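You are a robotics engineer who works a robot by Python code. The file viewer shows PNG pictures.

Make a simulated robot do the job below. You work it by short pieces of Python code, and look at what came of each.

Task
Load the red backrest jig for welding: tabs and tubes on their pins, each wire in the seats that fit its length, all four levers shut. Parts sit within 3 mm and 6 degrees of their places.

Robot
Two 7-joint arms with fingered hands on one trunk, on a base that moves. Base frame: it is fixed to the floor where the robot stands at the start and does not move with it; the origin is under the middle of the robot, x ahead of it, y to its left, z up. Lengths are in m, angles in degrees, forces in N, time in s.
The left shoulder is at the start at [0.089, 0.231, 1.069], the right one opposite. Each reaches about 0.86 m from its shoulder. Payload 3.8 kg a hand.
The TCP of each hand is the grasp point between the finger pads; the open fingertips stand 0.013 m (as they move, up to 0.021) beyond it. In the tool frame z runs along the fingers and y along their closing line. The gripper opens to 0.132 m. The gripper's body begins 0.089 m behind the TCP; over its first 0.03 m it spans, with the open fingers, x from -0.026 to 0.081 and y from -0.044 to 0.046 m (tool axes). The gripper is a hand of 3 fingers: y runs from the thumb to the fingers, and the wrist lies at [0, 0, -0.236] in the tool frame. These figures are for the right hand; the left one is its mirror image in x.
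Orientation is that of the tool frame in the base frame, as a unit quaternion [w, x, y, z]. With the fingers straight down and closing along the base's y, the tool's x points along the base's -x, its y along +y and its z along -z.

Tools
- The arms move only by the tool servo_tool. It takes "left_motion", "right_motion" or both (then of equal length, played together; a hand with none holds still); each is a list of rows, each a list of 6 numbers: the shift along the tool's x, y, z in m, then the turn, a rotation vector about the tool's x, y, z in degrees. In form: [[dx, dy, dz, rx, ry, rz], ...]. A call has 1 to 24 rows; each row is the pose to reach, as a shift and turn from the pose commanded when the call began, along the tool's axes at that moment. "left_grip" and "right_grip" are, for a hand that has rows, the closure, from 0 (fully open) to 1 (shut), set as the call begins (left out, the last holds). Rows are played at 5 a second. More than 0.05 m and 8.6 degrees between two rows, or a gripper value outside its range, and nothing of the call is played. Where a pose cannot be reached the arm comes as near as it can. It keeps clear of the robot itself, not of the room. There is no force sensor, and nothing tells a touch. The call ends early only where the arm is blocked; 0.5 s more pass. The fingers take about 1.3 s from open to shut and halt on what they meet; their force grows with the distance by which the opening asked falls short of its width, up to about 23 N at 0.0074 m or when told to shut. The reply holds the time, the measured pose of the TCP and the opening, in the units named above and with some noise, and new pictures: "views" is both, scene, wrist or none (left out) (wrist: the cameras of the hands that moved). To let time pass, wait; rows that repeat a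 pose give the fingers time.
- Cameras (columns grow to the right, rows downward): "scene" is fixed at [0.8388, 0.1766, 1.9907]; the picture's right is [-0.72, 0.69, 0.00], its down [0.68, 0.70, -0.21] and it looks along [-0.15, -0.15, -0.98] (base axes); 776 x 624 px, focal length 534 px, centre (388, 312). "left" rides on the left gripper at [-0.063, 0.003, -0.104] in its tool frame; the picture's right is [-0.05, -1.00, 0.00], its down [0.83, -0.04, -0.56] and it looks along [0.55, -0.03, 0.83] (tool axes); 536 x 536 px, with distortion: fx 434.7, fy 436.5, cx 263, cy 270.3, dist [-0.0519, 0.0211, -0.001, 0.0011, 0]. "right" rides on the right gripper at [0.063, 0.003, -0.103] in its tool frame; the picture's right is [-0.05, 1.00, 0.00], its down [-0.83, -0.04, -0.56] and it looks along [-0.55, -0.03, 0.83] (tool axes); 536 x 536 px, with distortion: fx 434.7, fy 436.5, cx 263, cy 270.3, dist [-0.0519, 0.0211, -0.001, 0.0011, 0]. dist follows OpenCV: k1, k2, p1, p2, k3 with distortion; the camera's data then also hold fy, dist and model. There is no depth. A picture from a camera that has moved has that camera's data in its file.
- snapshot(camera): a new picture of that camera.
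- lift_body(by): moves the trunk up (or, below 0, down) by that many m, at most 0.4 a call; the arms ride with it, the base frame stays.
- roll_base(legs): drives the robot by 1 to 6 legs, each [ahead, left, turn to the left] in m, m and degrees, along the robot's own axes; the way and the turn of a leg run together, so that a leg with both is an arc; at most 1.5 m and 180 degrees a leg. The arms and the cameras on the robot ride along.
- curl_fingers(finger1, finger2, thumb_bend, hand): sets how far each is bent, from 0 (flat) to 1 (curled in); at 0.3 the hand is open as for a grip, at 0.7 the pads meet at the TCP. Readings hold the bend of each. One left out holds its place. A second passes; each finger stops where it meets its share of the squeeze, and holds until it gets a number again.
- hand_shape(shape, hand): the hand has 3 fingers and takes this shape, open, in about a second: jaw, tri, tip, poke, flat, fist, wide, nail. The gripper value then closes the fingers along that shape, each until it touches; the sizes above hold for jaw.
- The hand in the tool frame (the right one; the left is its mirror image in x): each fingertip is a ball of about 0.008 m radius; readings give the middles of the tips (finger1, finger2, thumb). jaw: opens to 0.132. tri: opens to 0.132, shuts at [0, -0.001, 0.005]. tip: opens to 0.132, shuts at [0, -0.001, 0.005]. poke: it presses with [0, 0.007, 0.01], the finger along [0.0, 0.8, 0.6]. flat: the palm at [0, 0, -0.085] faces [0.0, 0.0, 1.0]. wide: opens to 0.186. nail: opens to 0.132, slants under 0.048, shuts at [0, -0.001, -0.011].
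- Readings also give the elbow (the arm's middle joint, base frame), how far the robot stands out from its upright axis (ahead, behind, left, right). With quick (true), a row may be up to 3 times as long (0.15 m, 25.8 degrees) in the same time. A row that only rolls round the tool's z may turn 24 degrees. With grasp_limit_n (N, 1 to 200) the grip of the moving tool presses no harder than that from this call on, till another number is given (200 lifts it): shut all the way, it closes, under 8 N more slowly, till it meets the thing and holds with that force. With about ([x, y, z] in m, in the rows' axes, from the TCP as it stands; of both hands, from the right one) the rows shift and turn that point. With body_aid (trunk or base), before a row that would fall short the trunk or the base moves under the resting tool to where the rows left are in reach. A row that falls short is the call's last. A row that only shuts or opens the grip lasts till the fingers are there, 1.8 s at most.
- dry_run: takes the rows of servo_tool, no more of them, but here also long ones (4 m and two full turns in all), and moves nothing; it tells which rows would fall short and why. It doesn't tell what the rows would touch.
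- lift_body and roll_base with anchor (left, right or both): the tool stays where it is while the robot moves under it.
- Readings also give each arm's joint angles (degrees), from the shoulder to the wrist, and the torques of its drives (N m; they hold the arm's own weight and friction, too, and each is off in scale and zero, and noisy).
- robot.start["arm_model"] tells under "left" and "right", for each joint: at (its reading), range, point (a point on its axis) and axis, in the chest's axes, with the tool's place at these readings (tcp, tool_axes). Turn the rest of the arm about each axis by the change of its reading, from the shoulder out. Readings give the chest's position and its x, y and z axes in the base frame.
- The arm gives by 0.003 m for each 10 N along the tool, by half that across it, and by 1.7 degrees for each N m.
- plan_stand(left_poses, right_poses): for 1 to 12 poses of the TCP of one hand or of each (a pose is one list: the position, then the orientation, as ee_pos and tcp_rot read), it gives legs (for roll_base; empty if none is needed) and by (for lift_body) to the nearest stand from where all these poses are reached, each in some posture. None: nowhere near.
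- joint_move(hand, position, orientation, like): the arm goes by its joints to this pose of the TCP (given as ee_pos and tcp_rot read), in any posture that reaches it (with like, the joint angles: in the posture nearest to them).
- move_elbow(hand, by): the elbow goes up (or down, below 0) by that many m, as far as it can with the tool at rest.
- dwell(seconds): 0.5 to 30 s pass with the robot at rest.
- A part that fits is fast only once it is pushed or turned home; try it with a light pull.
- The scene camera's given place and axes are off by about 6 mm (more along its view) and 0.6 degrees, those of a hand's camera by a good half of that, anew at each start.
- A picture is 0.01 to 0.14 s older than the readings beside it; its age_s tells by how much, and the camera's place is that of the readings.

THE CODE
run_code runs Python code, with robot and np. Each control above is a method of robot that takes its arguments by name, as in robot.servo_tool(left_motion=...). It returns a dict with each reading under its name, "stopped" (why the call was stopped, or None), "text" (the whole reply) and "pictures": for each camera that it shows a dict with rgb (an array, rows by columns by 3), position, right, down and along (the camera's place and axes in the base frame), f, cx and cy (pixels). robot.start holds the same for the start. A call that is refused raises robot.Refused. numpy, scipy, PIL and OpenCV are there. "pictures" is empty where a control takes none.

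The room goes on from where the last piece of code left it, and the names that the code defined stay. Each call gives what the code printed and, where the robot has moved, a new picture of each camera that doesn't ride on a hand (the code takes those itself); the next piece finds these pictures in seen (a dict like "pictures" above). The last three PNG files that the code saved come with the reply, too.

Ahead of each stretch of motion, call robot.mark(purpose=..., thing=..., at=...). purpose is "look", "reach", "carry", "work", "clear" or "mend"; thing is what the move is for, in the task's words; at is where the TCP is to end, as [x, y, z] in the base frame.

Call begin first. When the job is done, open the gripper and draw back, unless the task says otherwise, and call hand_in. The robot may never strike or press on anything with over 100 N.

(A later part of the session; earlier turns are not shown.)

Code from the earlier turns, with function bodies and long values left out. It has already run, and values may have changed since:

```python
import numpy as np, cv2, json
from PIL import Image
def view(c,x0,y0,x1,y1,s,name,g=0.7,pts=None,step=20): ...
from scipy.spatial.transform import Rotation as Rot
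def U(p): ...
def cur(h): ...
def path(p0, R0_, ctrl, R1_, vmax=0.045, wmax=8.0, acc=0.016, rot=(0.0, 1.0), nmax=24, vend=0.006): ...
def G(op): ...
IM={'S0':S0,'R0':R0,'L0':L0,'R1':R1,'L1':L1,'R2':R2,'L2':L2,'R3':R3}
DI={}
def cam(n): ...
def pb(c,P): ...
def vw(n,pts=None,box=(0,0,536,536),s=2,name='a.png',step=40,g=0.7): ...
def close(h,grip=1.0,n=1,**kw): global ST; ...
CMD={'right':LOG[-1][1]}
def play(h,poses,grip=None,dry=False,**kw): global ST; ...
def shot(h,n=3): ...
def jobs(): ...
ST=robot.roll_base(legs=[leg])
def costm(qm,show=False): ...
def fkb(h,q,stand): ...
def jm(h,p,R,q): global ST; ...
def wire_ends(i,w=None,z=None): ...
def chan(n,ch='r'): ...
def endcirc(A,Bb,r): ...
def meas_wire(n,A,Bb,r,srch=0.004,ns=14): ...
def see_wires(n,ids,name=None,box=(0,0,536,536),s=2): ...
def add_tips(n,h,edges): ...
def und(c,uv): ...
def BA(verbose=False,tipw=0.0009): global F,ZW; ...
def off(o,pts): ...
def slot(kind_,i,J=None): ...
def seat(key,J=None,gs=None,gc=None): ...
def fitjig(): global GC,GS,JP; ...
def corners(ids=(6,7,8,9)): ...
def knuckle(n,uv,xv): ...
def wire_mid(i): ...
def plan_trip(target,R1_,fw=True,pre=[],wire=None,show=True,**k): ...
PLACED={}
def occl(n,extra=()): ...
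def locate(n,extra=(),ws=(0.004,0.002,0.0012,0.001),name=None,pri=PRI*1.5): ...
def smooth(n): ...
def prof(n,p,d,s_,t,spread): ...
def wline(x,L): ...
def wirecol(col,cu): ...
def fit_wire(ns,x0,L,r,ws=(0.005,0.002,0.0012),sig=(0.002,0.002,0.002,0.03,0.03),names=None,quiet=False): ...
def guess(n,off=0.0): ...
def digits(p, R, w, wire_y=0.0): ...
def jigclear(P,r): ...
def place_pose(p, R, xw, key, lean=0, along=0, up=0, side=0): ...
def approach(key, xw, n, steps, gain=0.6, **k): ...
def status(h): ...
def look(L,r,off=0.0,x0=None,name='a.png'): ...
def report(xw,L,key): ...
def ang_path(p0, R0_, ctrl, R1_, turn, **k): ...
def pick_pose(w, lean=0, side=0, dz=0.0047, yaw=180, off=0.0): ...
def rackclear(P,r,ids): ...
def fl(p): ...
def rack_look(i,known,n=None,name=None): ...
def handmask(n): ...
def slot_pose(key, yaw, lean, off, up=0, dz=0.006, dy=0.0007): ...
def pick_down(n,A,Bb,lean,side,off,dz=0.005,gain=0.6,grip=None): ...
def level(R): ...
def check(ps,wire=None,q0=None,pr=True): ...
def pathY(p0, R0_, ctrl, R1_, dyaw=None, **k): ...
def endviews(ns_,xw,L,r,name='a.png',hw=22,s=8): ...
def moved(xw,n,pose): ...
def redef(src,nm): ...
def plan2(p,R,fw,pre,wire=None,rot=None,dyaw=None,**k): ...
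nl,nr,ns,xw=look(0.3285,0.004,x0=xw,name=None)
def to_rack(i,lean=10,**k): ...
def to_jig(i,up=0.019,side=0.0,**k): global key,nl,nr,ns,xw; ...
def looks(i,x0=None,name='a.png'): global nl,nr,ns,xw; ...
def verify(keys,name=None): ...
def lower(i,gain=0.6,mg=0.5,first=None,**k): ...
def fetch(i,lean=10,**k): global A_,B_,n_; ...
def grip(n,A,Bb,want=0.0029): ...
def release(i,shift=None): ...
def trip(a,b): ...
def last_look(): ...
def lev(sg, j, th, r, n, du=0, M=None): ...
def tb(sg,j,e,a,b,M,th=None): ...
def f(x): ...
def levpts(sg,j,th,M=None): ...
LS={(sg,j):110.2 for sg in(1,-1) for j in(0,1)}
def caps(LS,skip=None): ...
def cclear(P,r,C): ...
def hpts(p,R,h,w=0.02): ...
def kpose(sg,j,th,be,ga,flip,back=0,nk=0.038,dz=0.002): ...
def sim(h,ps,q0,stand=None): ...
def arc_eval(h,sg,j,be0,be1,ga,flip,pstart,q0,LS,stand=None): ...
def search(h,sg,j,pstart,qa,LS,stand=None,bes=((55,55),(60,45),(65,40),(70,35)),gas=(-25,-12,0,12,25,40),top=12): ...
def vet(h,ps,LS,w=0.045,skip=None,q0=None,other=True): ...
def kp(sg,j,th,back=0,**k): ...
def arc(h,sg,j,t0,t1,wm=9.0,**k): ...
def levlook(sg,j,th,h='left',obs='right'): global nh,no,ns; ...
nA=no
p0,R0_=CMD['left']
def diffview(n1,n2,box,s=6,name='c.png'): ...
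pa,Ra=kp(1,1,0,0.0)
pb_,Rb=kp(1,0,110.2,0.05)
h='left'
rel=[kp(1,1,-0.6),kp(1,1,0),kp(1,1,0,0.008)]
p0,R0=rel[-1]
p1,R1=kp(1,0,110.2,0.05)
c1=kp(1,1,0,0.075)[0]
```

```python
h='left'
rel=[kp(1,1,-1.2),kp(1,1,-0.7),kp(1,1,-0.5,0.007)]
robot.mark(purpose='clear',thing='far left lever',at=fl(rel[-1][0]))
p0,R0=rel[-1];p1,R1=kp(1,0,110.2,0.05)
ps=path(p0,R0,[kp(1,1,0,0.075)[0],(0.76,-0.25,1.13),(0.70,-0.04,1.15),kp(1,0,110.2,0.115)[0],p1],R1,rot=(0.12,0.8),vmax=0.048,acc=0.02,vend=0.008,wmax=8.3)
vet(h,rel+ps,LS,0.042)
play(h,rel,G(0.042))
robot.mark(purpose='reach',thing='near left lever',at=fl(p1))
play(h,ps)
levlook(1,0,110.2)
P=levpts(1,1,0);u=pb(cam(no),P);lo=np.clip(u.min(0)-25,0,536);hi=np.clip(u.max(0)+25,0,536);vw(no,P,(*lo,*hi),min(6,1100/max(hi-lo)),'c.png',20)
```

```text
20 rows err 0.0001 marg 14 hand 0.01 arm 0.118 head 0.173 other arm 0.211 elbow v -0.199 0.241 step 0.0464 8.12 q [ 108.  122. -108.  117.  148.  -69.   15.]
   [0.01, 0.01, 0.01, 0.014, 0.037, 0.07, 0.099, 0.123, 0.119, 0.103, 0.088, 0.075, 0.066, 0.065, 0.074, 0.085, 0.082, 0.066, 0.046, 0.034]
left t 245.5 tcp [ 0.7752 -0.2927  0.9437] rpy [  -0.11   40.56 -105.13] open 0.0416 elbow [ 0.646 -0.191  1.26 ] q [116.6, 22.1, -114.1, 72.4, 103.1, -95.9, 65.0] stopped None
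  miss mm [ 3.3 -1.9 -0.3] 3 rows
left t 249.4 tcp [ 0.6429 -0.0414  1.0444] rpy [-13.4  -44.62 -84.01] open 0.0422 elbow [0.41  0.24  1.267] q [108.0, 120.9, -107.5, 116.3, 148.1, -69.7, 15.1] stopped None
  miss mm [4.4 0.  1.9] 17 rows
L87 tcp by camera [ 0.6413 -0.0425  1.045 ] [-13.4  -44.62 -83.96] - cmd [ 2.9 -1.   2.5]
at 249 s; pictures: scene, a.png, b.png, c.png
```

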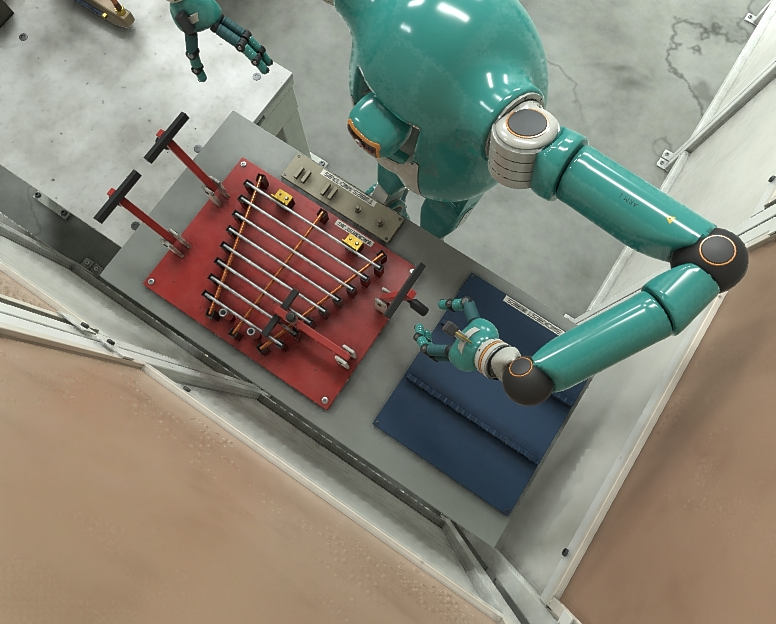

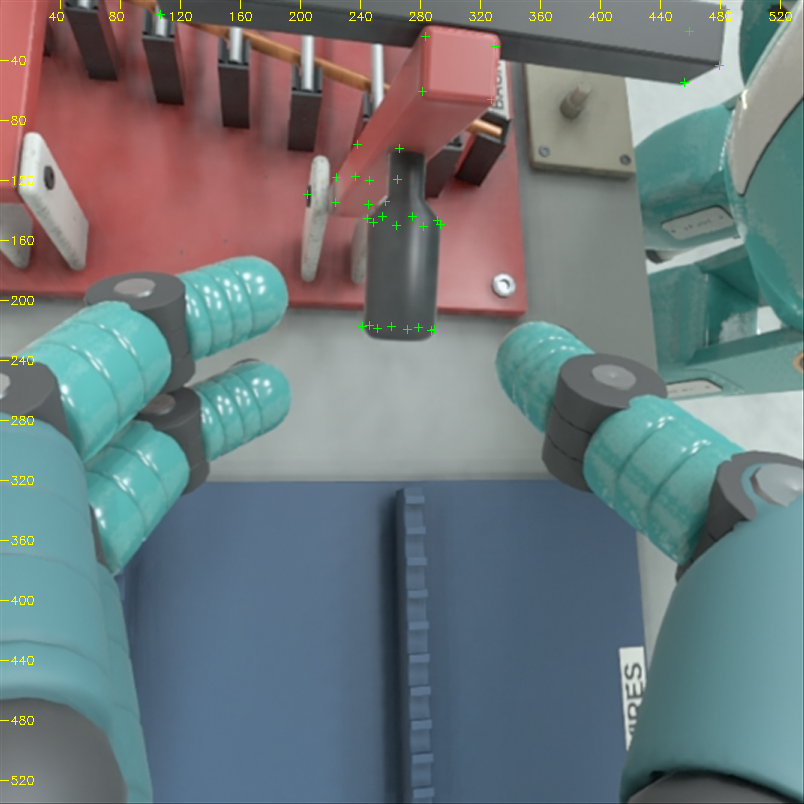

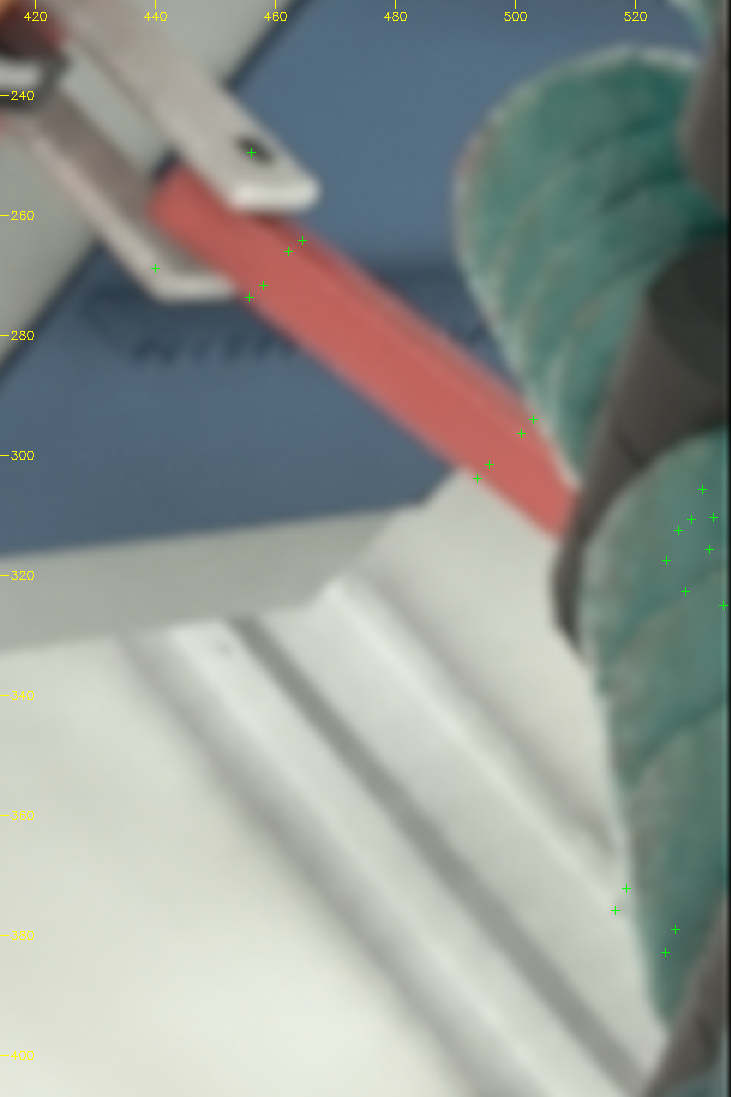

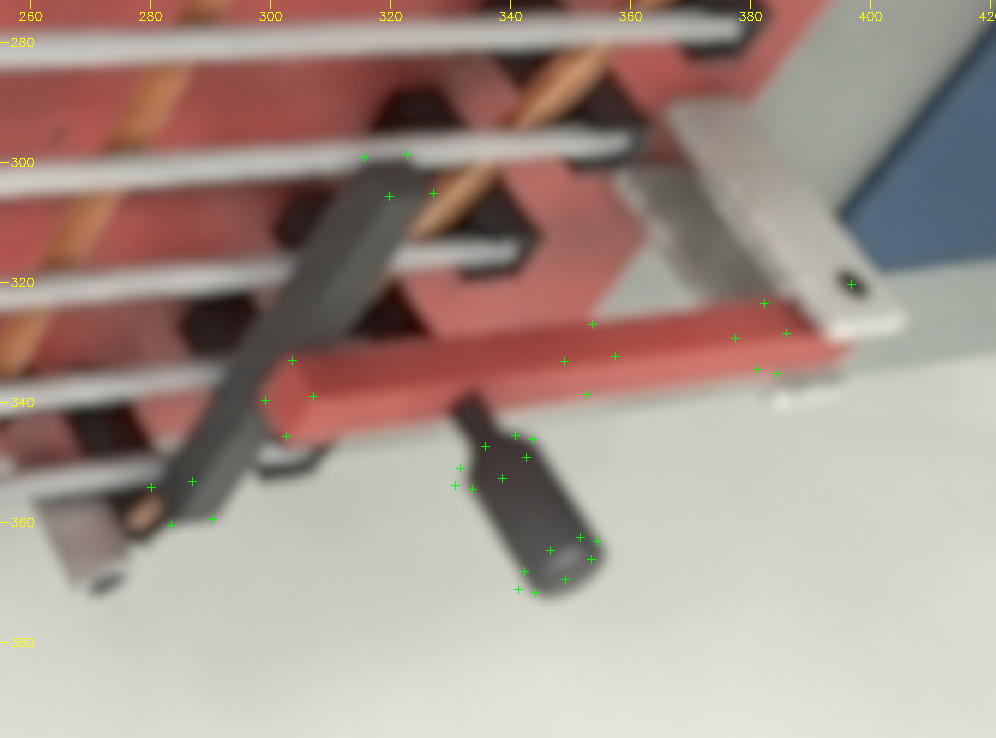

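```python
h='left'
ap=[kp(1,0,110.2,b) for b in (0.044,0.032,0.016,0.004,0)]
ar=arc(h,1,0,110.2,-1.5)
L2=dict(LS);del L2[1,0]
q=vet(h,ap,LS,0.042,skip=(1,0))
q2=vet(h,ar,L2,0.016,q0=q)
robot.mark(purpose='reach',thing='near left lever',at=fl(ap[-1][0]))
play(h,ap)
n=shot(h);DI[n]=np.array([0.001,0.0006,0.0005,0,0,0]);vw(n,levpts(1,0,110.2),name='a.png',s=1.5)
```

```text
5 rows err 0.0003 marg 16 hand 0.022 arm 0.159 head 0.368 other arm 0.414 elbow v 0.236 0.24 step 0.016 0.0 q [ 106.  118. -112.  123.  146.  -59.   14.]
   [0.04, 0.035, 0.029, 0.024, 0.022]
16 rows err 0.0002 marg 14 hand 0.057 arm 0.153 head 0.142 other arm 0.148 elbow v -0.186 0.235 step 0.0202 6.7 q [ 116.   23. -109.   89.  120.  -97.  102.]
   [0.146, 0.145, 0.145, 0.145, 0.144, 0.144, 0.144, 0.131, 0.115, 0.101, 0.088, 0.078, 0.072, 0.069, 0.063, 0.057]
left t 250.8 tcp [ 0.6353 -0.0787  1.01  ] rpy [-13.4  -44.62 -84.01] open 0.0422 elbow [0.43  0.232 1.271] q [104.9, 116.9, -110.2, 121.9, 147.0, -58.9, 14.9] stopped None
  miss mm [ 4.8 -2.   2.1] 5 rows
L88 tcp by camera [ 0.6337 -0.0787  1.0086] [-13.52 -44.63 -83.85] - cmd [ 3.1 -2.   0.7]
at 251 s; pictures: scene, a.png
```

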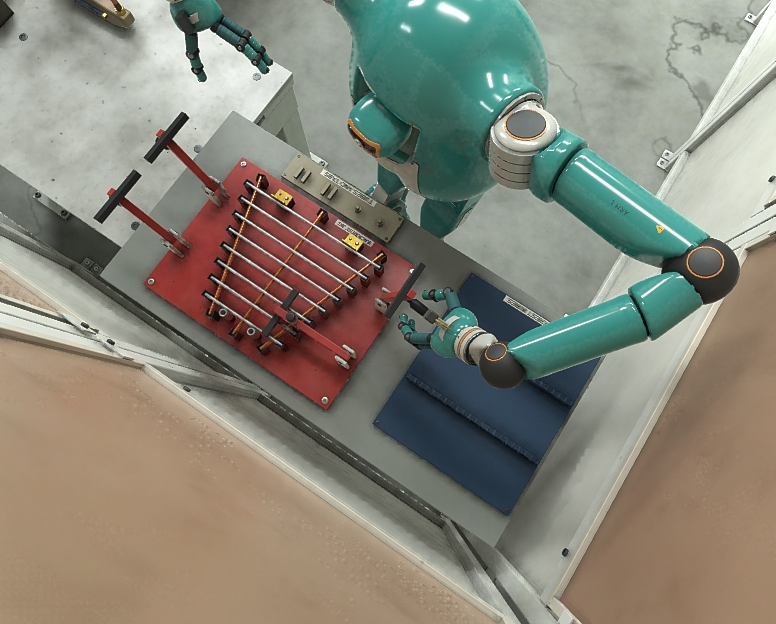

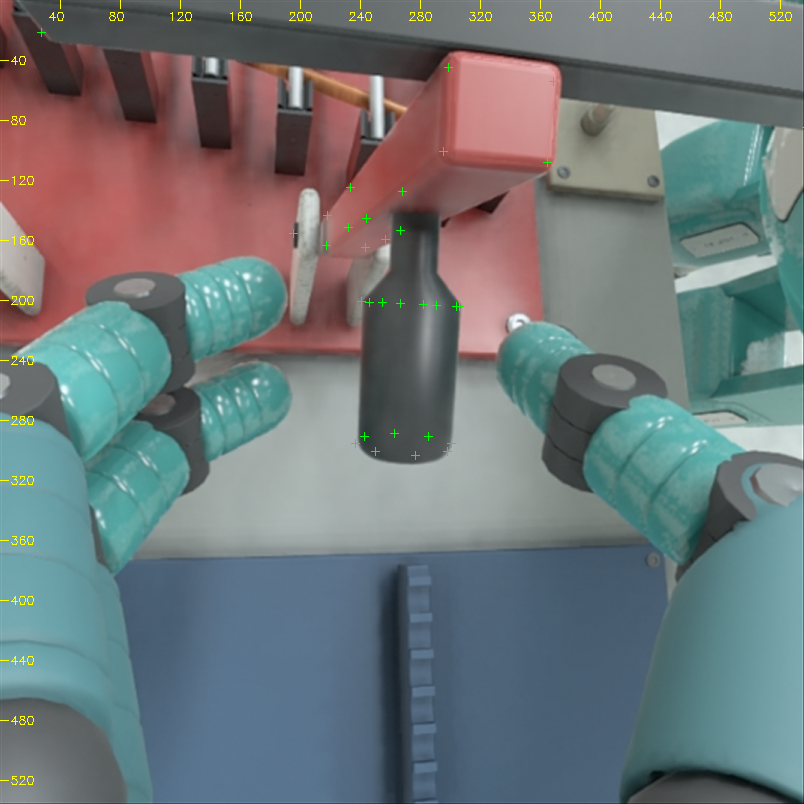

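```python
h='left'
close(h,1.0,2,grasp_limit_n=15)
n=shot(h);DI[n]=np.array([0.001,0.0006,0.0005,0,0,0]);vw(n,levpts(1,0,110.2),name='a.png',s=1.5)
```

```text
left t 252.9 tcp [ 0.6356 -0.0787  1.01  ] rpy [-13.4  -44.62 -84.01] open 0.016 elbow [0.43  0.232 1.271] q [104.9, 116.9, -110.2, 121.8, 147.0, -58.9, 14.9] stopped None
 tips [[-0.0115, 0.0102, 0.0049], [0.0121, 0.0112, 0.0048], [-0.0006, -0.0195, 0.0029]]
L89 tcp by camera [ 0.6339 -0.0788  1.0086] [-13.5  -44.64 -83.84] - cmd [ 3.3 -2.1  0.7]
at 253 s; pictures: scene, a.png
```

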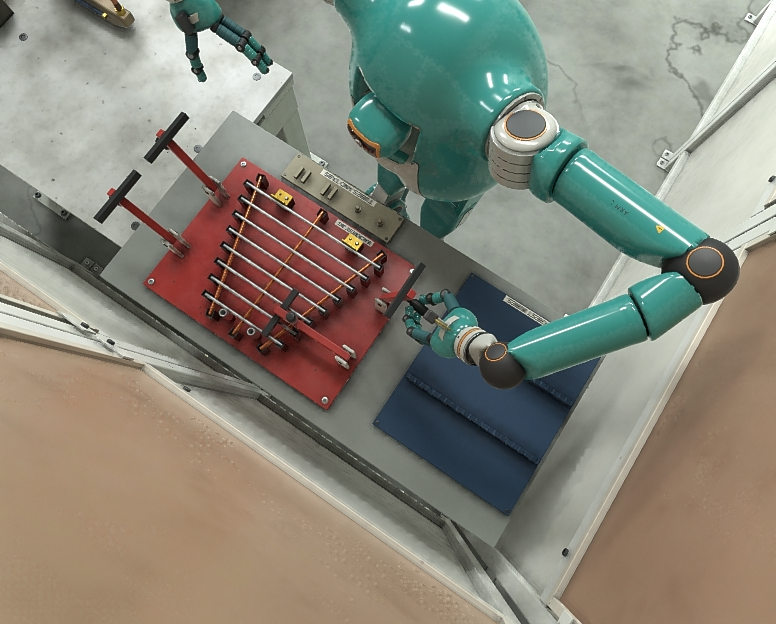

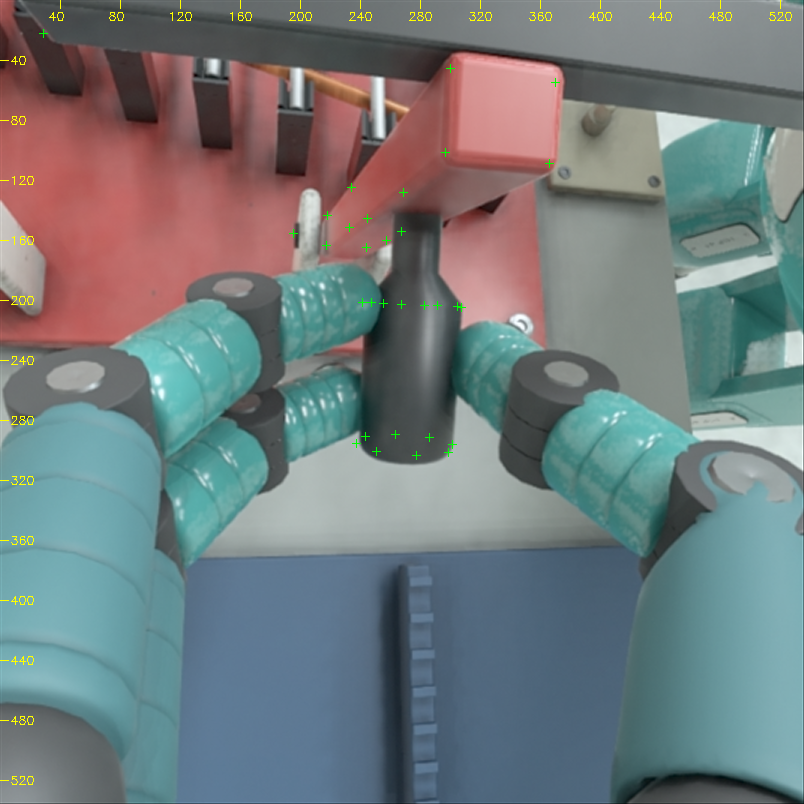

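```python
h='left'
ar=arc(h,1,0,110.2,-1.5)
robot.mark(purpose='work',thing='near left lever',at=fl(ar[-1][0]))
play(h,ar)
levlook(1,0,0)
```

```text
left t 256.5 tcp [ 0.6356 -0.2873  0.9392] rpy [  0.75  41.62 -79.87] open 0.0156 elbow [ 0.644 -0.186  1.274] q [118.2, 23.0, -111.0, 88.3, 121.0, -96.6, 100.8] stopped None
  miss mm [ 5.1 -0.1  2.8] 16 rows
L90 tcp by camera [ 0.6338 -0.2866  0.9398] [  0.72  41.66 -79.87] - cmd [3.3 0.6 3.4]
at 257 s; pictures: scene, a.png, b.png
```

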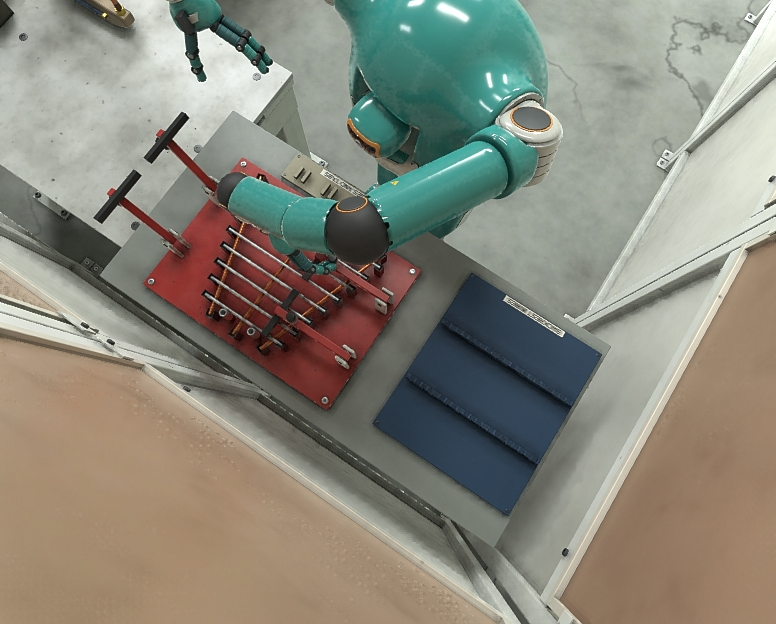

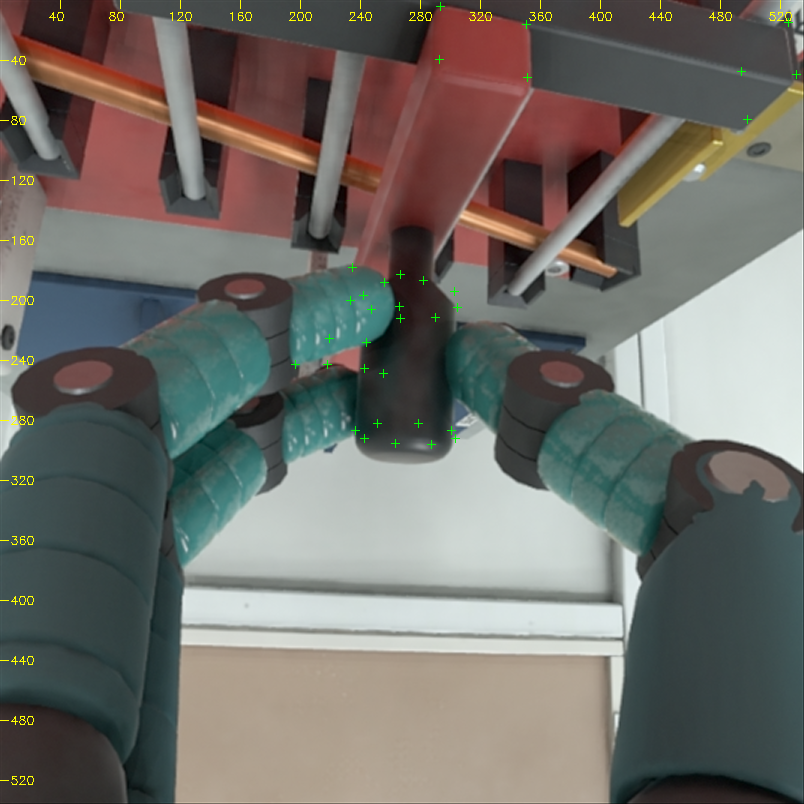

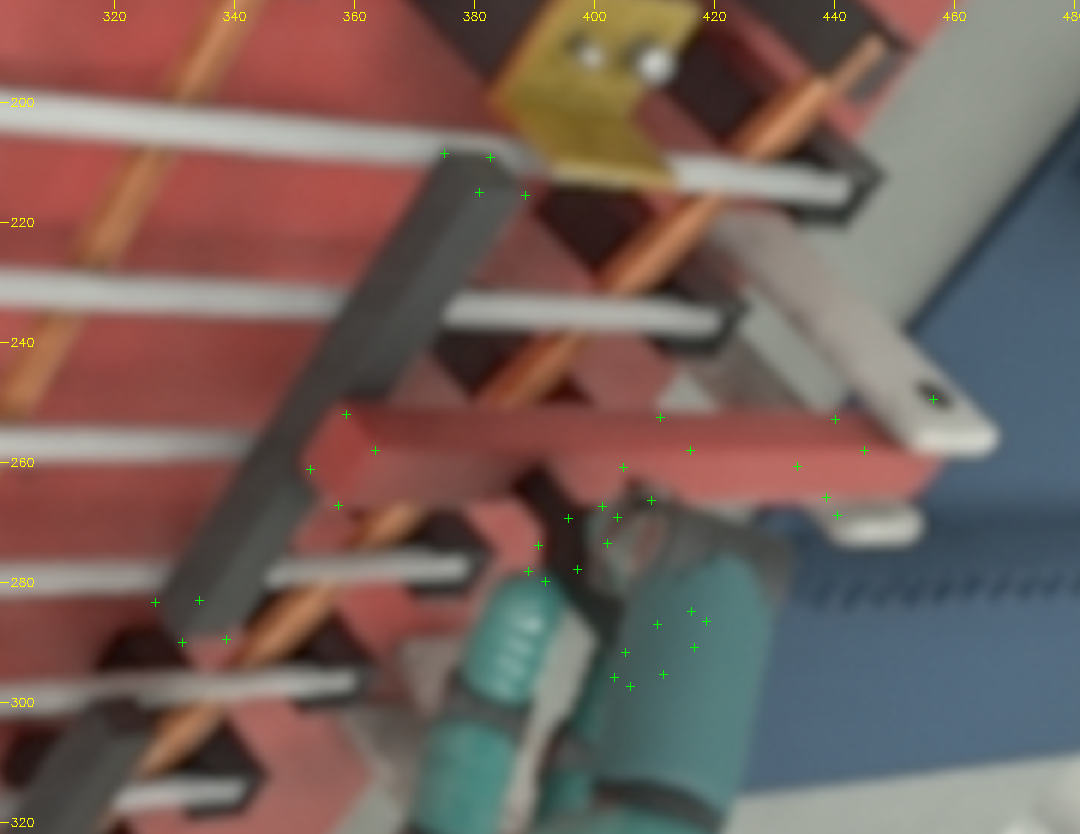

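```python
h='left';LS[1,0]=0
rel=[kp(1,0,-1.2),kp(1,0,-0.7),kp(1,0,-0.5,0.007)]
p0,R0=rel[-1]
camp=np.array([-0.063,0.003,-0.104]);camz=np.array([0.55,-0.03,0.83]);camz/=np.linalg.norm(camz)
tgt=np.array([0.70,-0.44,0.88])
res=[]
for u_ in (0.5,0.56,0.62,0.68):
  for v_ in (-0.12,-0.06,0.0):
    for z_ in (1.08,1.13):
      p1=np.array([u_,v_,z_]);best=None
      for roll in range(0,360,15):
        R=R0.copy()
        for it in range(4):
            d=tgt-(p1+R@camp);d/=np.linalg.norm(d)
            # aim the upper part of the picture (clear of the fingers) at the jig
            a=np.array([0.55,-0.03,0.83])*np.cos(0.2)-np.array([0.83,-0.04,-0.56])*np.sin(0.2)*(-1);a/=np.linalg.norm(a)
            Ra=Rot.align_vectors([d],[R0@a])[0].as_matrix()@R0
            R=Rot.from_rotvec(d*np.radians(roll)).as_matrix()@Ra
        ang=np.degrees(Rot.from_matrix(R0.T@R).magnitude())
        if ang>125: continue
        ps=path(p0,R0,[kp(1,0,0,0.07)[0],(p1+np.array([0,-0.12,0.0])),p1],R,rot=(0.12,1.0),vmax=0.048,acc=0.02,vend=0.008,wmax=8.3)
        o,Q,mg,err=sim(h,rel+ps,ST['left_joint angles'])
        ev=max(x[1][1] for x in o)
        if err<0.002 and mg>8 and ev<0.25:
            res.append((len(ps),round(ang),round(mg),u_,v_,z_,roll,round(ev,3),R[:,2].round(2),Q[-1].round(0),R))
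res.sort(key=lambda r:(r[0],r[1]))
for r in res[:25]: print(r[:-1])
print(len(res))
```

```text
0
at 257 s; pictures: none, as the robot has not moved
```

```python
res=[]
a=np.array([0.55,-0.03,0.83])*np.cos(0.25)-np.array([0.83,-0.04,-0.56])*np.sin(0.25);a/=np.linalg.norm(a)
for u_ in (0.5,0.6,0.7):
  for v_ in (-0.14,-0.04):
    for z_ in (1.10,):
      p1=np.array([u_,v_,z_])
      for roll in range(0,360,20):
        R=R0.copy()
        for it in range(4):
            d=tgt-(p1+R@camp);d/=np.linalg.norm(d)
            Ra=Rot.align_vectors([d],[R0@a])[0].as_matrix()@R0
            R=Rot.from_rotvec(d*np.radians(roll)).as_matrix()@Ra
        ang=np.degrees(Rot.from_matrix(R0.T@R).magnitude())
        if ang>150: continue
        ps=path(p0,R0,[kp(1,0,0,0.07)[0],(p1+np.array([0,-0.12,0.0])),p1],R,rot=(0.12,1.0),vmax=0.048,acc=0.02,vend=0.008,wmax=8.3)
        o,Q,mg,err=sim(h,rel+ps,ST['left_joint angles'])
        ev=max(x[1][1] for x in o)
        res.append((len(ps),round(ang),round(mg),round(err,4),u_,v_,z_,roll,round(ev,3),R[:,2].round(2),Q[-1].round(0),R))
res.sort(key=lambda r:(r[3]>0.002,r[1]))
for r in res[:40]: print(r[:-1])
print(len(res))
```

```text
(16, 109, 0, np.float64(0.0002), 0.7, -0.14, 1.1, 0, np.float64(0.239), array([ 0.11, -0.92, -0.38]), array([ 138.,  119., -137.,  122.,  164.,  -43.,   24.]))
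(16, 110, 0, np.float64(0.0002), 0.7, -0.14, 1.1, 340, np.float64(0.238), array([ 0.19, -0.88, -0.43]), array([ 110.,  120., -109.,  127.,  164.,  -36.,   47.]))
(16, 115, 13, np.float64(0.0001), 0.7, -0.14, 1.1, 320, np.float64(0.239), array([ 0.24, -0.83, -0.49]), array([ 111.,  121., -106.,  131.,  151.,  -33.,   83.]))
(17, 117, 0, np.float64(0.0003), 0.7, -0.04, 1.1, 0, np.float64(0.25), array([ 0.12, -0.96, -0.25]), array([ 144.,  133., -142.,  108.,  164.,  -64.,   20.]))
(17, 118, 0, np.float64(0.0001), 0.7, -0.04, 1.1, 340, np.float64(0.252), array([ 0.21, -0.93, -0.3 ]), array([ 131.,  133., -131.,  113.,  164.,  -57.,   42.]))
(17, 120, 0, np.float64(0.0003), 0.7, -0.14, 1.1, 60, np.float64(0.227), array([-0.18, -0.89, -0.41]), array([ 29., 100., -20., 107., 164., -64., -33.]))
(17, 122, 12, np.float64(0.0001), 0.7, -0.14, 1.1, 300, np.float64(0.239), array([ 0.26, -0.78, -0.57]), array([ 117.,  121., -108.,  132.,  137.,  -36.,  119.]))
(18, 122, 0, np.float64(0.0001), 0.7, -0.04, 1.1, 320, np.float64(0.249), array([ 0.26, -0.89, -0.38]), array([ 117.,  132., -118.,  118.,  164.,  -51.,   64.]))
(18, 128, 9, np.float64(0.0001), 0.7, -0.04, 1.1, 300, np.float64(0.249), array([ 0.28, -0.84, -0.47]), array([ 117.,  133., -114.,  120.,  155.,  -51.,   94.]))
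(18, 129, 0, np.float64(0.0001), 0.7, -0.14, 1.1, 80, np.float64(0.215), array([-0.24, -0.85, -0.48]), array([ 58., 102., -50., 106., 164., -68., -54.]))
(18, 130, 12, np.float64(0.0001), 0.7, -0.14, 1.1, 280, np.float64(0.237), array([ 0.25, -0.72, -0.64]), array([ 124.,  119., -110.,  132.,  128.,  -41.,  149.]))
(19, 135, 15, np.float64(0.0001), 0.7, -0.04, 1.1, 280, np.float64(0.25), array([ 0.26, -0.79, -0.55]), array([ 120.,  132., -112.,  120.,  146.,  -53.,  123.]))
(19, 138, 2, np.float64(0.0003), 0.7, -0.14, 1.1, 100, np.float64(0.203), array([-0.26, -0.79, -0.55]), array([ 93., 102., -86., 105., 162., -69., -74.]))
(19, 139, 0, np.float64(0.0002), 0.7, -0.14, 1.1, 260, np.float64(0.232), array([ 0.21, -0.68, -0.71]), array([ 128.,  116., -111.,  130.,  126.,  -47.,  172.]))
(20, 143, 14, np.float64(0.0001), 0.7, -0.04, 1.1, 260, np.float64(0.249), array([ 0.21, -0.75, -0.62]), array([ 124.,  130., -113.,  119.,  141.,  -58.,  149.]))
(20, 148, 7, np.float64(0.0001), 0.7, -0.14, 1.1, 120, np.float64(0.2), array([-0.26, -0.74, -0.62]), array([ 96., 101., -86., 106., 157., -70., -87.]))
(16, 110, 0, np.float64(0.0096), 0.7, -0.14, 1.1, 20, np.float64(0.237), array([ 0.01, -0.93, -0.36]), array([ 149.,  119., -147.,  118.,  164.,  -50.,    2.]))
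(16, 111, 0, np.float64(0.1316), 0.5, -0.14, 1.1, 0, np.float64(0.246), array([ 0.37, -0.87, -0.33]), array([ 108.,  147., -119.,  144.,  164.,  -45.,  -40.]))
(16, 111, 0, np.float64(0.0292), 0.6, -0.14, 1.1, 0, np.float64(0.246), array([ 0.25, -0.91, -0.34]), array([ 134.,  147., -128.,  144.,  140.,  -42.,   17.]))
(16, 112, 0, np.float64(0.1382), 0.5, -0.14, 1.1, 340, np.float64(0.246), array([ 0.46, -0.84, -0.28]), array([ 111.,  147., -126.,  144.,  164.,  -40.,  -24.]))
(16, 112, 0, np.float64(0.0246), 0.6, -0.14, 1.1, 20, np.float64(0.245), array([ 0.15, -0.92, -0.37]), array([ 142.,  147., -131.,  142.,  136.,  -50.,    1.]))
(16, 112, 0, np.float64(0.0357), 0.6, -0.14, 1.1, 340, np.float64(0.246), array([ 0.35, -0.87, -0.34]), array([ 131.,  147., -127.,  144.,  140.,  -39.,   37.]))
(16, 113, 0, np.float64(0.1266), 0.5, -0.14, 1.1, 20, np.float64(0.241), array([ 0.29, -0.87, -0.4 ]), array([ 103.,  147., -110.,  144.,  164.,  -49.,  -55.]))
(16, 114, 0, np.float64(0.0225), 0.7, -0.14, 1.1, 40, np.float64(0.233), array([-0.09, -0.92, -0.37]), array([ 149.,  116., -147.,  116.,  164.,  -55.,  -18.]))
(17, 116, 0, np.float64(0.1455), 0.5, -0.14, 1.1, 320, np.float64(0.241), array([ 0.54, -0.79, -0.27]), array([ 112.,  147., -129.,  144.,  164.,  -36.,   -4.]))
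(17, 116, 0, np.float64(0.0228), 0.6, -0.14, 1.1, 40, np.float64(0.242), array([ 0.07, -0.9 , -0.43]), array([ 154.,  147., -136.,  139.,  131.,  -59.,  -12.]))
(17, 116, 0, np.float64(0.0476), 0.6, -0.14, 1.1, 320, np.float64(0.246), array([ 0.43, -0.82, -0.37]), array([ 131.,  147., -125.,  144.,  134.,  -38.,   64.]))
(17, 118, 0, np.float64(0.1189), 0.5, -0.14, 1.1, 40, np.float64(0.262), array([ 0.24, -0.84, -0.48]), array([-66.,  72.,  76., 144., 152., -49., -51.]))
(17, 118, 0, np.float64(0.0206), 0.6, -0.04, 1.1, 0, np.float64(0.246), array([ 0.22, -0.95, -0.21]), array([ 121.,  147., -125.,  126.,  164.,  -60.,   -7.]))
(17, 118, 0, np.float64(0.0087), 0.7, -0.04, 1.1, 20, np.float64(0.249), array([ 0.02, -0.97, -0.22]), array([ 150.,  132., -147.,  104.,  164.,  -70.,   -0.]))
(17, 119, 0, np.float64(0.1094), 0.5, -0.04, 1.1, 0, np.float64(0.236), array([ 0.31, -0.93, -0.21]), array([ 104.,  147., -121.,  144.,  164.,  -45.,  -37.]))
(18, 120, 0, np.float64(0.1039), 0.5, -0.04, 1.1, 20, np.float64(0.241), array([ 0.22, -0.94, -0.27]), array([ 106.,  147., -119.,  133.,  164.,  -62.,  -57.]))
(18, 120, 0, np.float64(0.1243), 0.5, -0.04, 1.1, 340, np.float64(0.242), array([ 0.4 , -0.9 , -0.18]), array([ 106.,  147., -123.,  144.,  164.,  -41.,  -16.]))
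(17, 120, 0, np.float64(0.012), 0.6, -0.04, 1.1, 20, np.float64(0.247), array([ 0.12, -0.97, -0.23]), array([ 122.,  147., -125.,  125.,  164.,  -65.,  -28.]))
(17, 120, 0, np.float64(0.0347), 0.6, -0.04, 1.1, 340, np.float64(0.245), array([ 0.32, -0.92, -0.22]), array([ 117.,  147., -122.,  129.,  164.,  -53.,   14.]))
(18, 121, 0, np.float64(0.0228), 0.7, -0.04, 1.1, 40, np.float64(0.247), array([-0.08, -0.97, -0.23]), array([ 151.,  129., -147.,  102.,  164.,  -75.,  -21.]))
(17, 122, 0, np.float64(0.1572), 0.5, -0.14, 1.1, 300, np.float64(0.246), array([ 0.62, -0.73, -0.29]), array([ 111.,  147., -128.,  144.,  164.,  -32.,   17.]))
(17, 122, 0, np.float64(0.0597), 0.6, -0.14, 1.1, 300, np.float64(0.246), array([ 0.48, -0.76, -0.43]), array([ 137.,  147., -124.,  144.,  124.,  -42.,   98.]))
(18, 123, 0, np.float64(0.1366), 0.5, -0.04, 1.1, 320, np.float64(0.242), array([ 0.5 , -0.85, -0.18]), array([ 106.,  147., -122.,  144.,  164.,  -37.,    6.]))
(17, 123, 0, np.float64(0.023), 0.6, -0.14, 1.1, 60, np.float64(0.24), array([ 0.02, -0.87, -0.5 ]), array([ 164.,  147., -140.,  136.,  127.,  -68.,  -25.]))
72
at 257 s; pictures: none, as the robot has not moved
```

```python
print(U(cam(ns)['position']))
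def rz_to(R,z):
    z=np.array(z,float);z/=np.linalg.norm(z);return Rot.align_vectors([z],[R[:,2]])[0].as_matrix()@R
for p1,z,roll in [((0.62,0.04,1.08),(0,0,-1),0),((0.62,0.04,1.08),(0,0,-1),30),((0.62,0.04,1.08),(0,0,-1),-30),((0.62,0.02,1.06),(0.1,-0.2,-1),0),((0.62,0.02,1.06),(0.1,-0.2,-1),30),((0.62,0.05,1.04),(0.1,0.1,-1),20)]:
    p1=np.array(p1);R1=rz_to(R0,z)@Rot.from_rotvec([0,0,np.radians(roll)]).as_matrix()
    ps=path(p0,R0,[kp(1,0,0,0.07)[0],(0.63,-0.18,1.09),p1],R1,rot=(0.12,1.0),vmax=0.048,acc=0.02,vend=0.008,wmax=8.3)
    print(p1,z,roll,R1[:,0].round(2));vet(h,rel+ps,LS,0.132,skip=(1,0))
    print('   scene px',pb(cam(ns),np.array([p1,p1-0.236*R1[:,2]])).round(0).tolist())
```

```text
[ 0.8488 -0.0085  1.9799]
[0.62 0.04 1.08] (0, 0, -1) 0 [-0.17  0.98 -0.  ]
15 rows err 0.0003 marg 10 hand 0.038 arm 0.151 head 0.141 other arm 0.148 elbow v -0.191 0.243 step 0.0441 5.97 q [ 135.  123. -105.  131.  110. -100.   59.]
   [0.038, 0.038, 0.038, 0.039, 0.052, 0.075, 0.104, 0.137, 0.146, 0.158, 0.175, 0.195, 0.213, 0.228, 0.236]
   scene px [[483.0, 330.0], [516.0, 297.0]]
[0.62 0.04 1.08] (0, 0, -1) 30 [ 0.34  0.94 -0.  ]
15 rows err 0.0002 marg 9 hand 0.038 arm 0.151 head 0.141 other arm 0.148 elbow v -0.191 0.242 step 0.0441 7.38 q [ 131.  123. -102.  131.  110.  -99.   29.]
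   [0.038, 0.038, 0.038, 0.039, 0.052, 0.074, 0.1, 0.128, 0.144, 0.15, 0.161, 0.177, 0.192, 0.205, 0.212]
   scene px [[483.0, 330.0], [516.0, 297.0]]
[0.62 0.04 1.08] (0, 0, -1) -30 [-0.64  0.77 -0.  ]
15 rows err 0.0002 marg 11 hand 0.038 arm 0.151 head 0.141 other arm 0.148 elbow v -0.191 0.243 step 0.0441 7.38 q [ 139.  123. -109.  131.  109. -101.   90.]
   [0.038, 0.038, 0.038, 0.039, 0.052, 0.076, 0.109, 0.142, 0.149, 0.151, 0.16, 0.174, 0.189, 0.201, 0.208]
   scene px [[483.0, 330.0], [516.0, 297.0]]
[0.62 0.02 1.06] (0.1, -0.2, -1) 0 [-0.14  0.97 -0.21]
14 rows err 0.0002 marg 6 hand 0.038 arm 0.151 head 0.141 other arm 0.148 elbow v -0.191 0.25 step 0.0467 8.1 q [ 132.  131. -106.  135.  110.  -88.   54.]
   [0.038, 0.038, 0.038, 0.04, 0.054, 0.08, 0.112, 0.143, 0.147, 0.154, 0.168, 0.185, 0.198, 0.206]
   scene px [[471.0, 326.0], [537.0, 299.0]]
[0.62 0.02 1.06] (0.1, -0.2, -1) 30 [ 0.37  0.92 -0.15]
15 rows err 0.0002 marg 4 hand 0.038 arm 0.151 head 0.141 other arm 0.148 elbow v -0.191 0.25 step 0.0444 7.76 q [ 129.  131. -103.  135.  111.  -87.   23.]
   [0.038, 0.038, 0.038, 0.039, 0.052, 0.075, 0.103, 0.128, 0.146, 0.148, 0.154, 0.165, 0.177, 0.188, 0.194]
   scene px [[471.0, 326.0], [537.0, 299.0]]
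[0.62 0.05 1.04] (0.1, 0.1, -1) 20 [0.21 0.97 0.12]
15 rows err 0.0002 marg 3 hand 0.038 arm 0.151 head 0.141 other arm 0.148 elbow v -0.191 0.246 step 0.045 6.07 q [ 130.  126. -108.  139.   98.  -95.   40.]
   [0.038, 0.038, 0.038, 0.039, 0.052, 0.076, 0.104, 0.132, 0.139, 0.143, 0.153, 0.168, 0.184, 0.196, 0.204]
   scene px [[483.0, 337.0], [509.0, 286.0]]
at 257 s; pictures: none, as the robot has not moved
```

```python
h='left'
p1=np.array([0.66,-0.01,1.08]);R1=rz_to(R0,(-0.05,0.05,-1))
ps=path(p0,R0,[kp(1,0,0,0.07)[0],(0.645,-0.2,1.085),p1],R1,rot=(0.12,1.0),vmax=0.048,acc=0.02,vend=0.008,wmax=8.3)
vet(h,rel+ps,LS,0.132,skip=(1,0))
o,Q,mg,err=sim(h,rel+ps,ST['left_joint angles'])
assert mg>8 and max(x[1][1] for x in o)<0.25
robot.mark(purpose='clear',thing='near left lever',at=fl(p1))
play(h,rel,G(0.042))
play(h,ps,0.0)
```

```text
14 rows err 0.0001 marg 14 hand 0.038 arm 0.151 head 0.141 other arm 0.148 elbow v -0.191 0.208 step 0.044 6.13 q [ 131.  107. -106.  124.  112.  -95.   67.]
   [0.038, 0.038, 0.038, 0.039, 0.051, 0.071, 0.098, 0.128, 0.138, 0.147, 0.163, 0.177, 0.188, 0.195]
left t 257.6 tcp [ 0.6338 -0.2908  0.9464] rpy [  0.16  40.74 -79.82] open 0.0426 elbow [ 0.643 -0.187  1.278] q [118.7, 23.5, -110.3, 88.3, 121.6, -96.8, 100.8] stopped None
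  miss mm [2.5 0.2 2.4] 3 rows
left t 260.3 tcp [ 0.6595 -0.0073  1.0821] rpy [ -2.21   3.35 -79.21] open 0.1318 elbow [0.48  0.205 1.297] q [128.4, 106.7, -103.0, 123.9, 112.6, -95.6, 66.3] stopped None
  miss mm [-0.5  2.7  2.1] 11 rows
at 260 s; pictures: scene
```

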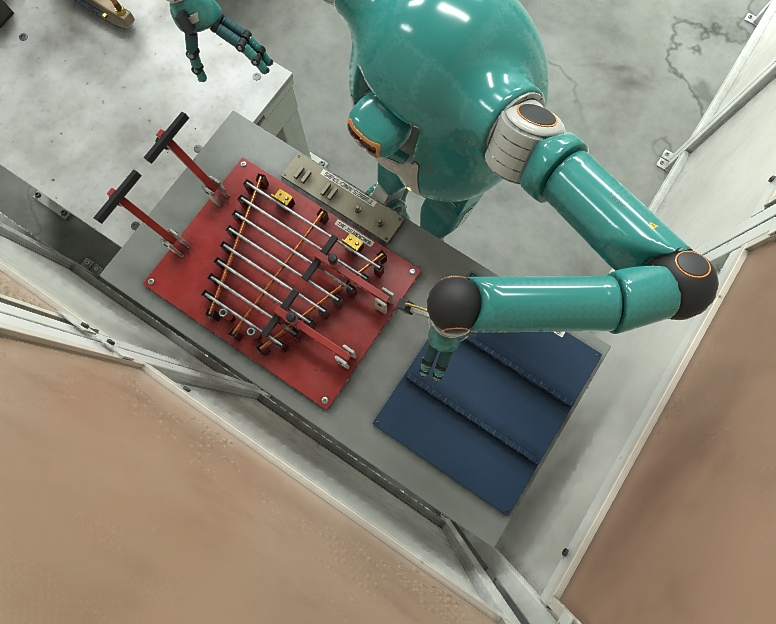

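```python
verify(list(PLACED.keys()),'a.png')
nr='R%d'%max(int(x[1:]) for x in IM if x[0]=='R');nsl='S%d'%max(int(x[1:]) for x in IM if x[0]=='S')
print(nr,nsl,DI.get(nr))
P=np.r_[levpts(1,0,0),levpts(1,1,0)]
vw(nr,P,(260,150,480,396),4.5,'b.png',0)
vw(nsl,np.r_[P,levpts(-1,0,110.2),levpts(-1,1,110.2)],(80,100,430,420),3.2,'c.png',0)
```

```text
locate R74 84 edges rms 0.26 d [-1.4  0.3 -1.   0.5  1.6 -0.2] sd [0.6 0.7 0.5 1.3 1.2 1.1] bias 0.11
('c', 0) along -0.2 side [-0.7, 0.2] up [-0.0, 0.1] mm; end gap 1.8
('c', 2) along -0.7 side [0.4, 0.3] up [1.3, 1.0] mm; end gap 1.8
('c', 1) along -0.0 side [0.2, -0.0] up [1.4, 0.4] mm; end gap 2.0
('s', 4) along 0.5 side [0.7, 0.7] up [1.9, 1.1] mm; end gap 2.5
('s', 1) along 0.2 side [1.2, 1.0] up [1.9, 0.9] mm; end gap 3.0
('s', 6) along 0.2 side [0.3, 0.2] up [1.9, 1.7] mm; end gap 2.1
('s', 3) along -1.0 side [0.9, 0.8] up [1.9, 1.5] mm; end gap 2.6
('s', 0) along -1.0 side [0.8, 0.8] up [2.3, 0.5] mm; end gap 2.7
('s', 7) along 0.8 side [0.1, 0.1] up [2.0, 0.9] mm; end gap 2.1
('s', 2) along -0.1 side [0.9, 0.8] up [1.9, 0.4] mm; end gap 2.8
('s', 5) along -0.0 side [0.4, 0.3] up [1.7, 1.8] mm; end gap 3.1
R74 S55 [-0.0014  0.0003 -0.001   0.0005  0.0016 -0.0002]
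at 260 s; pictures: a.png, b.png, c.png
```

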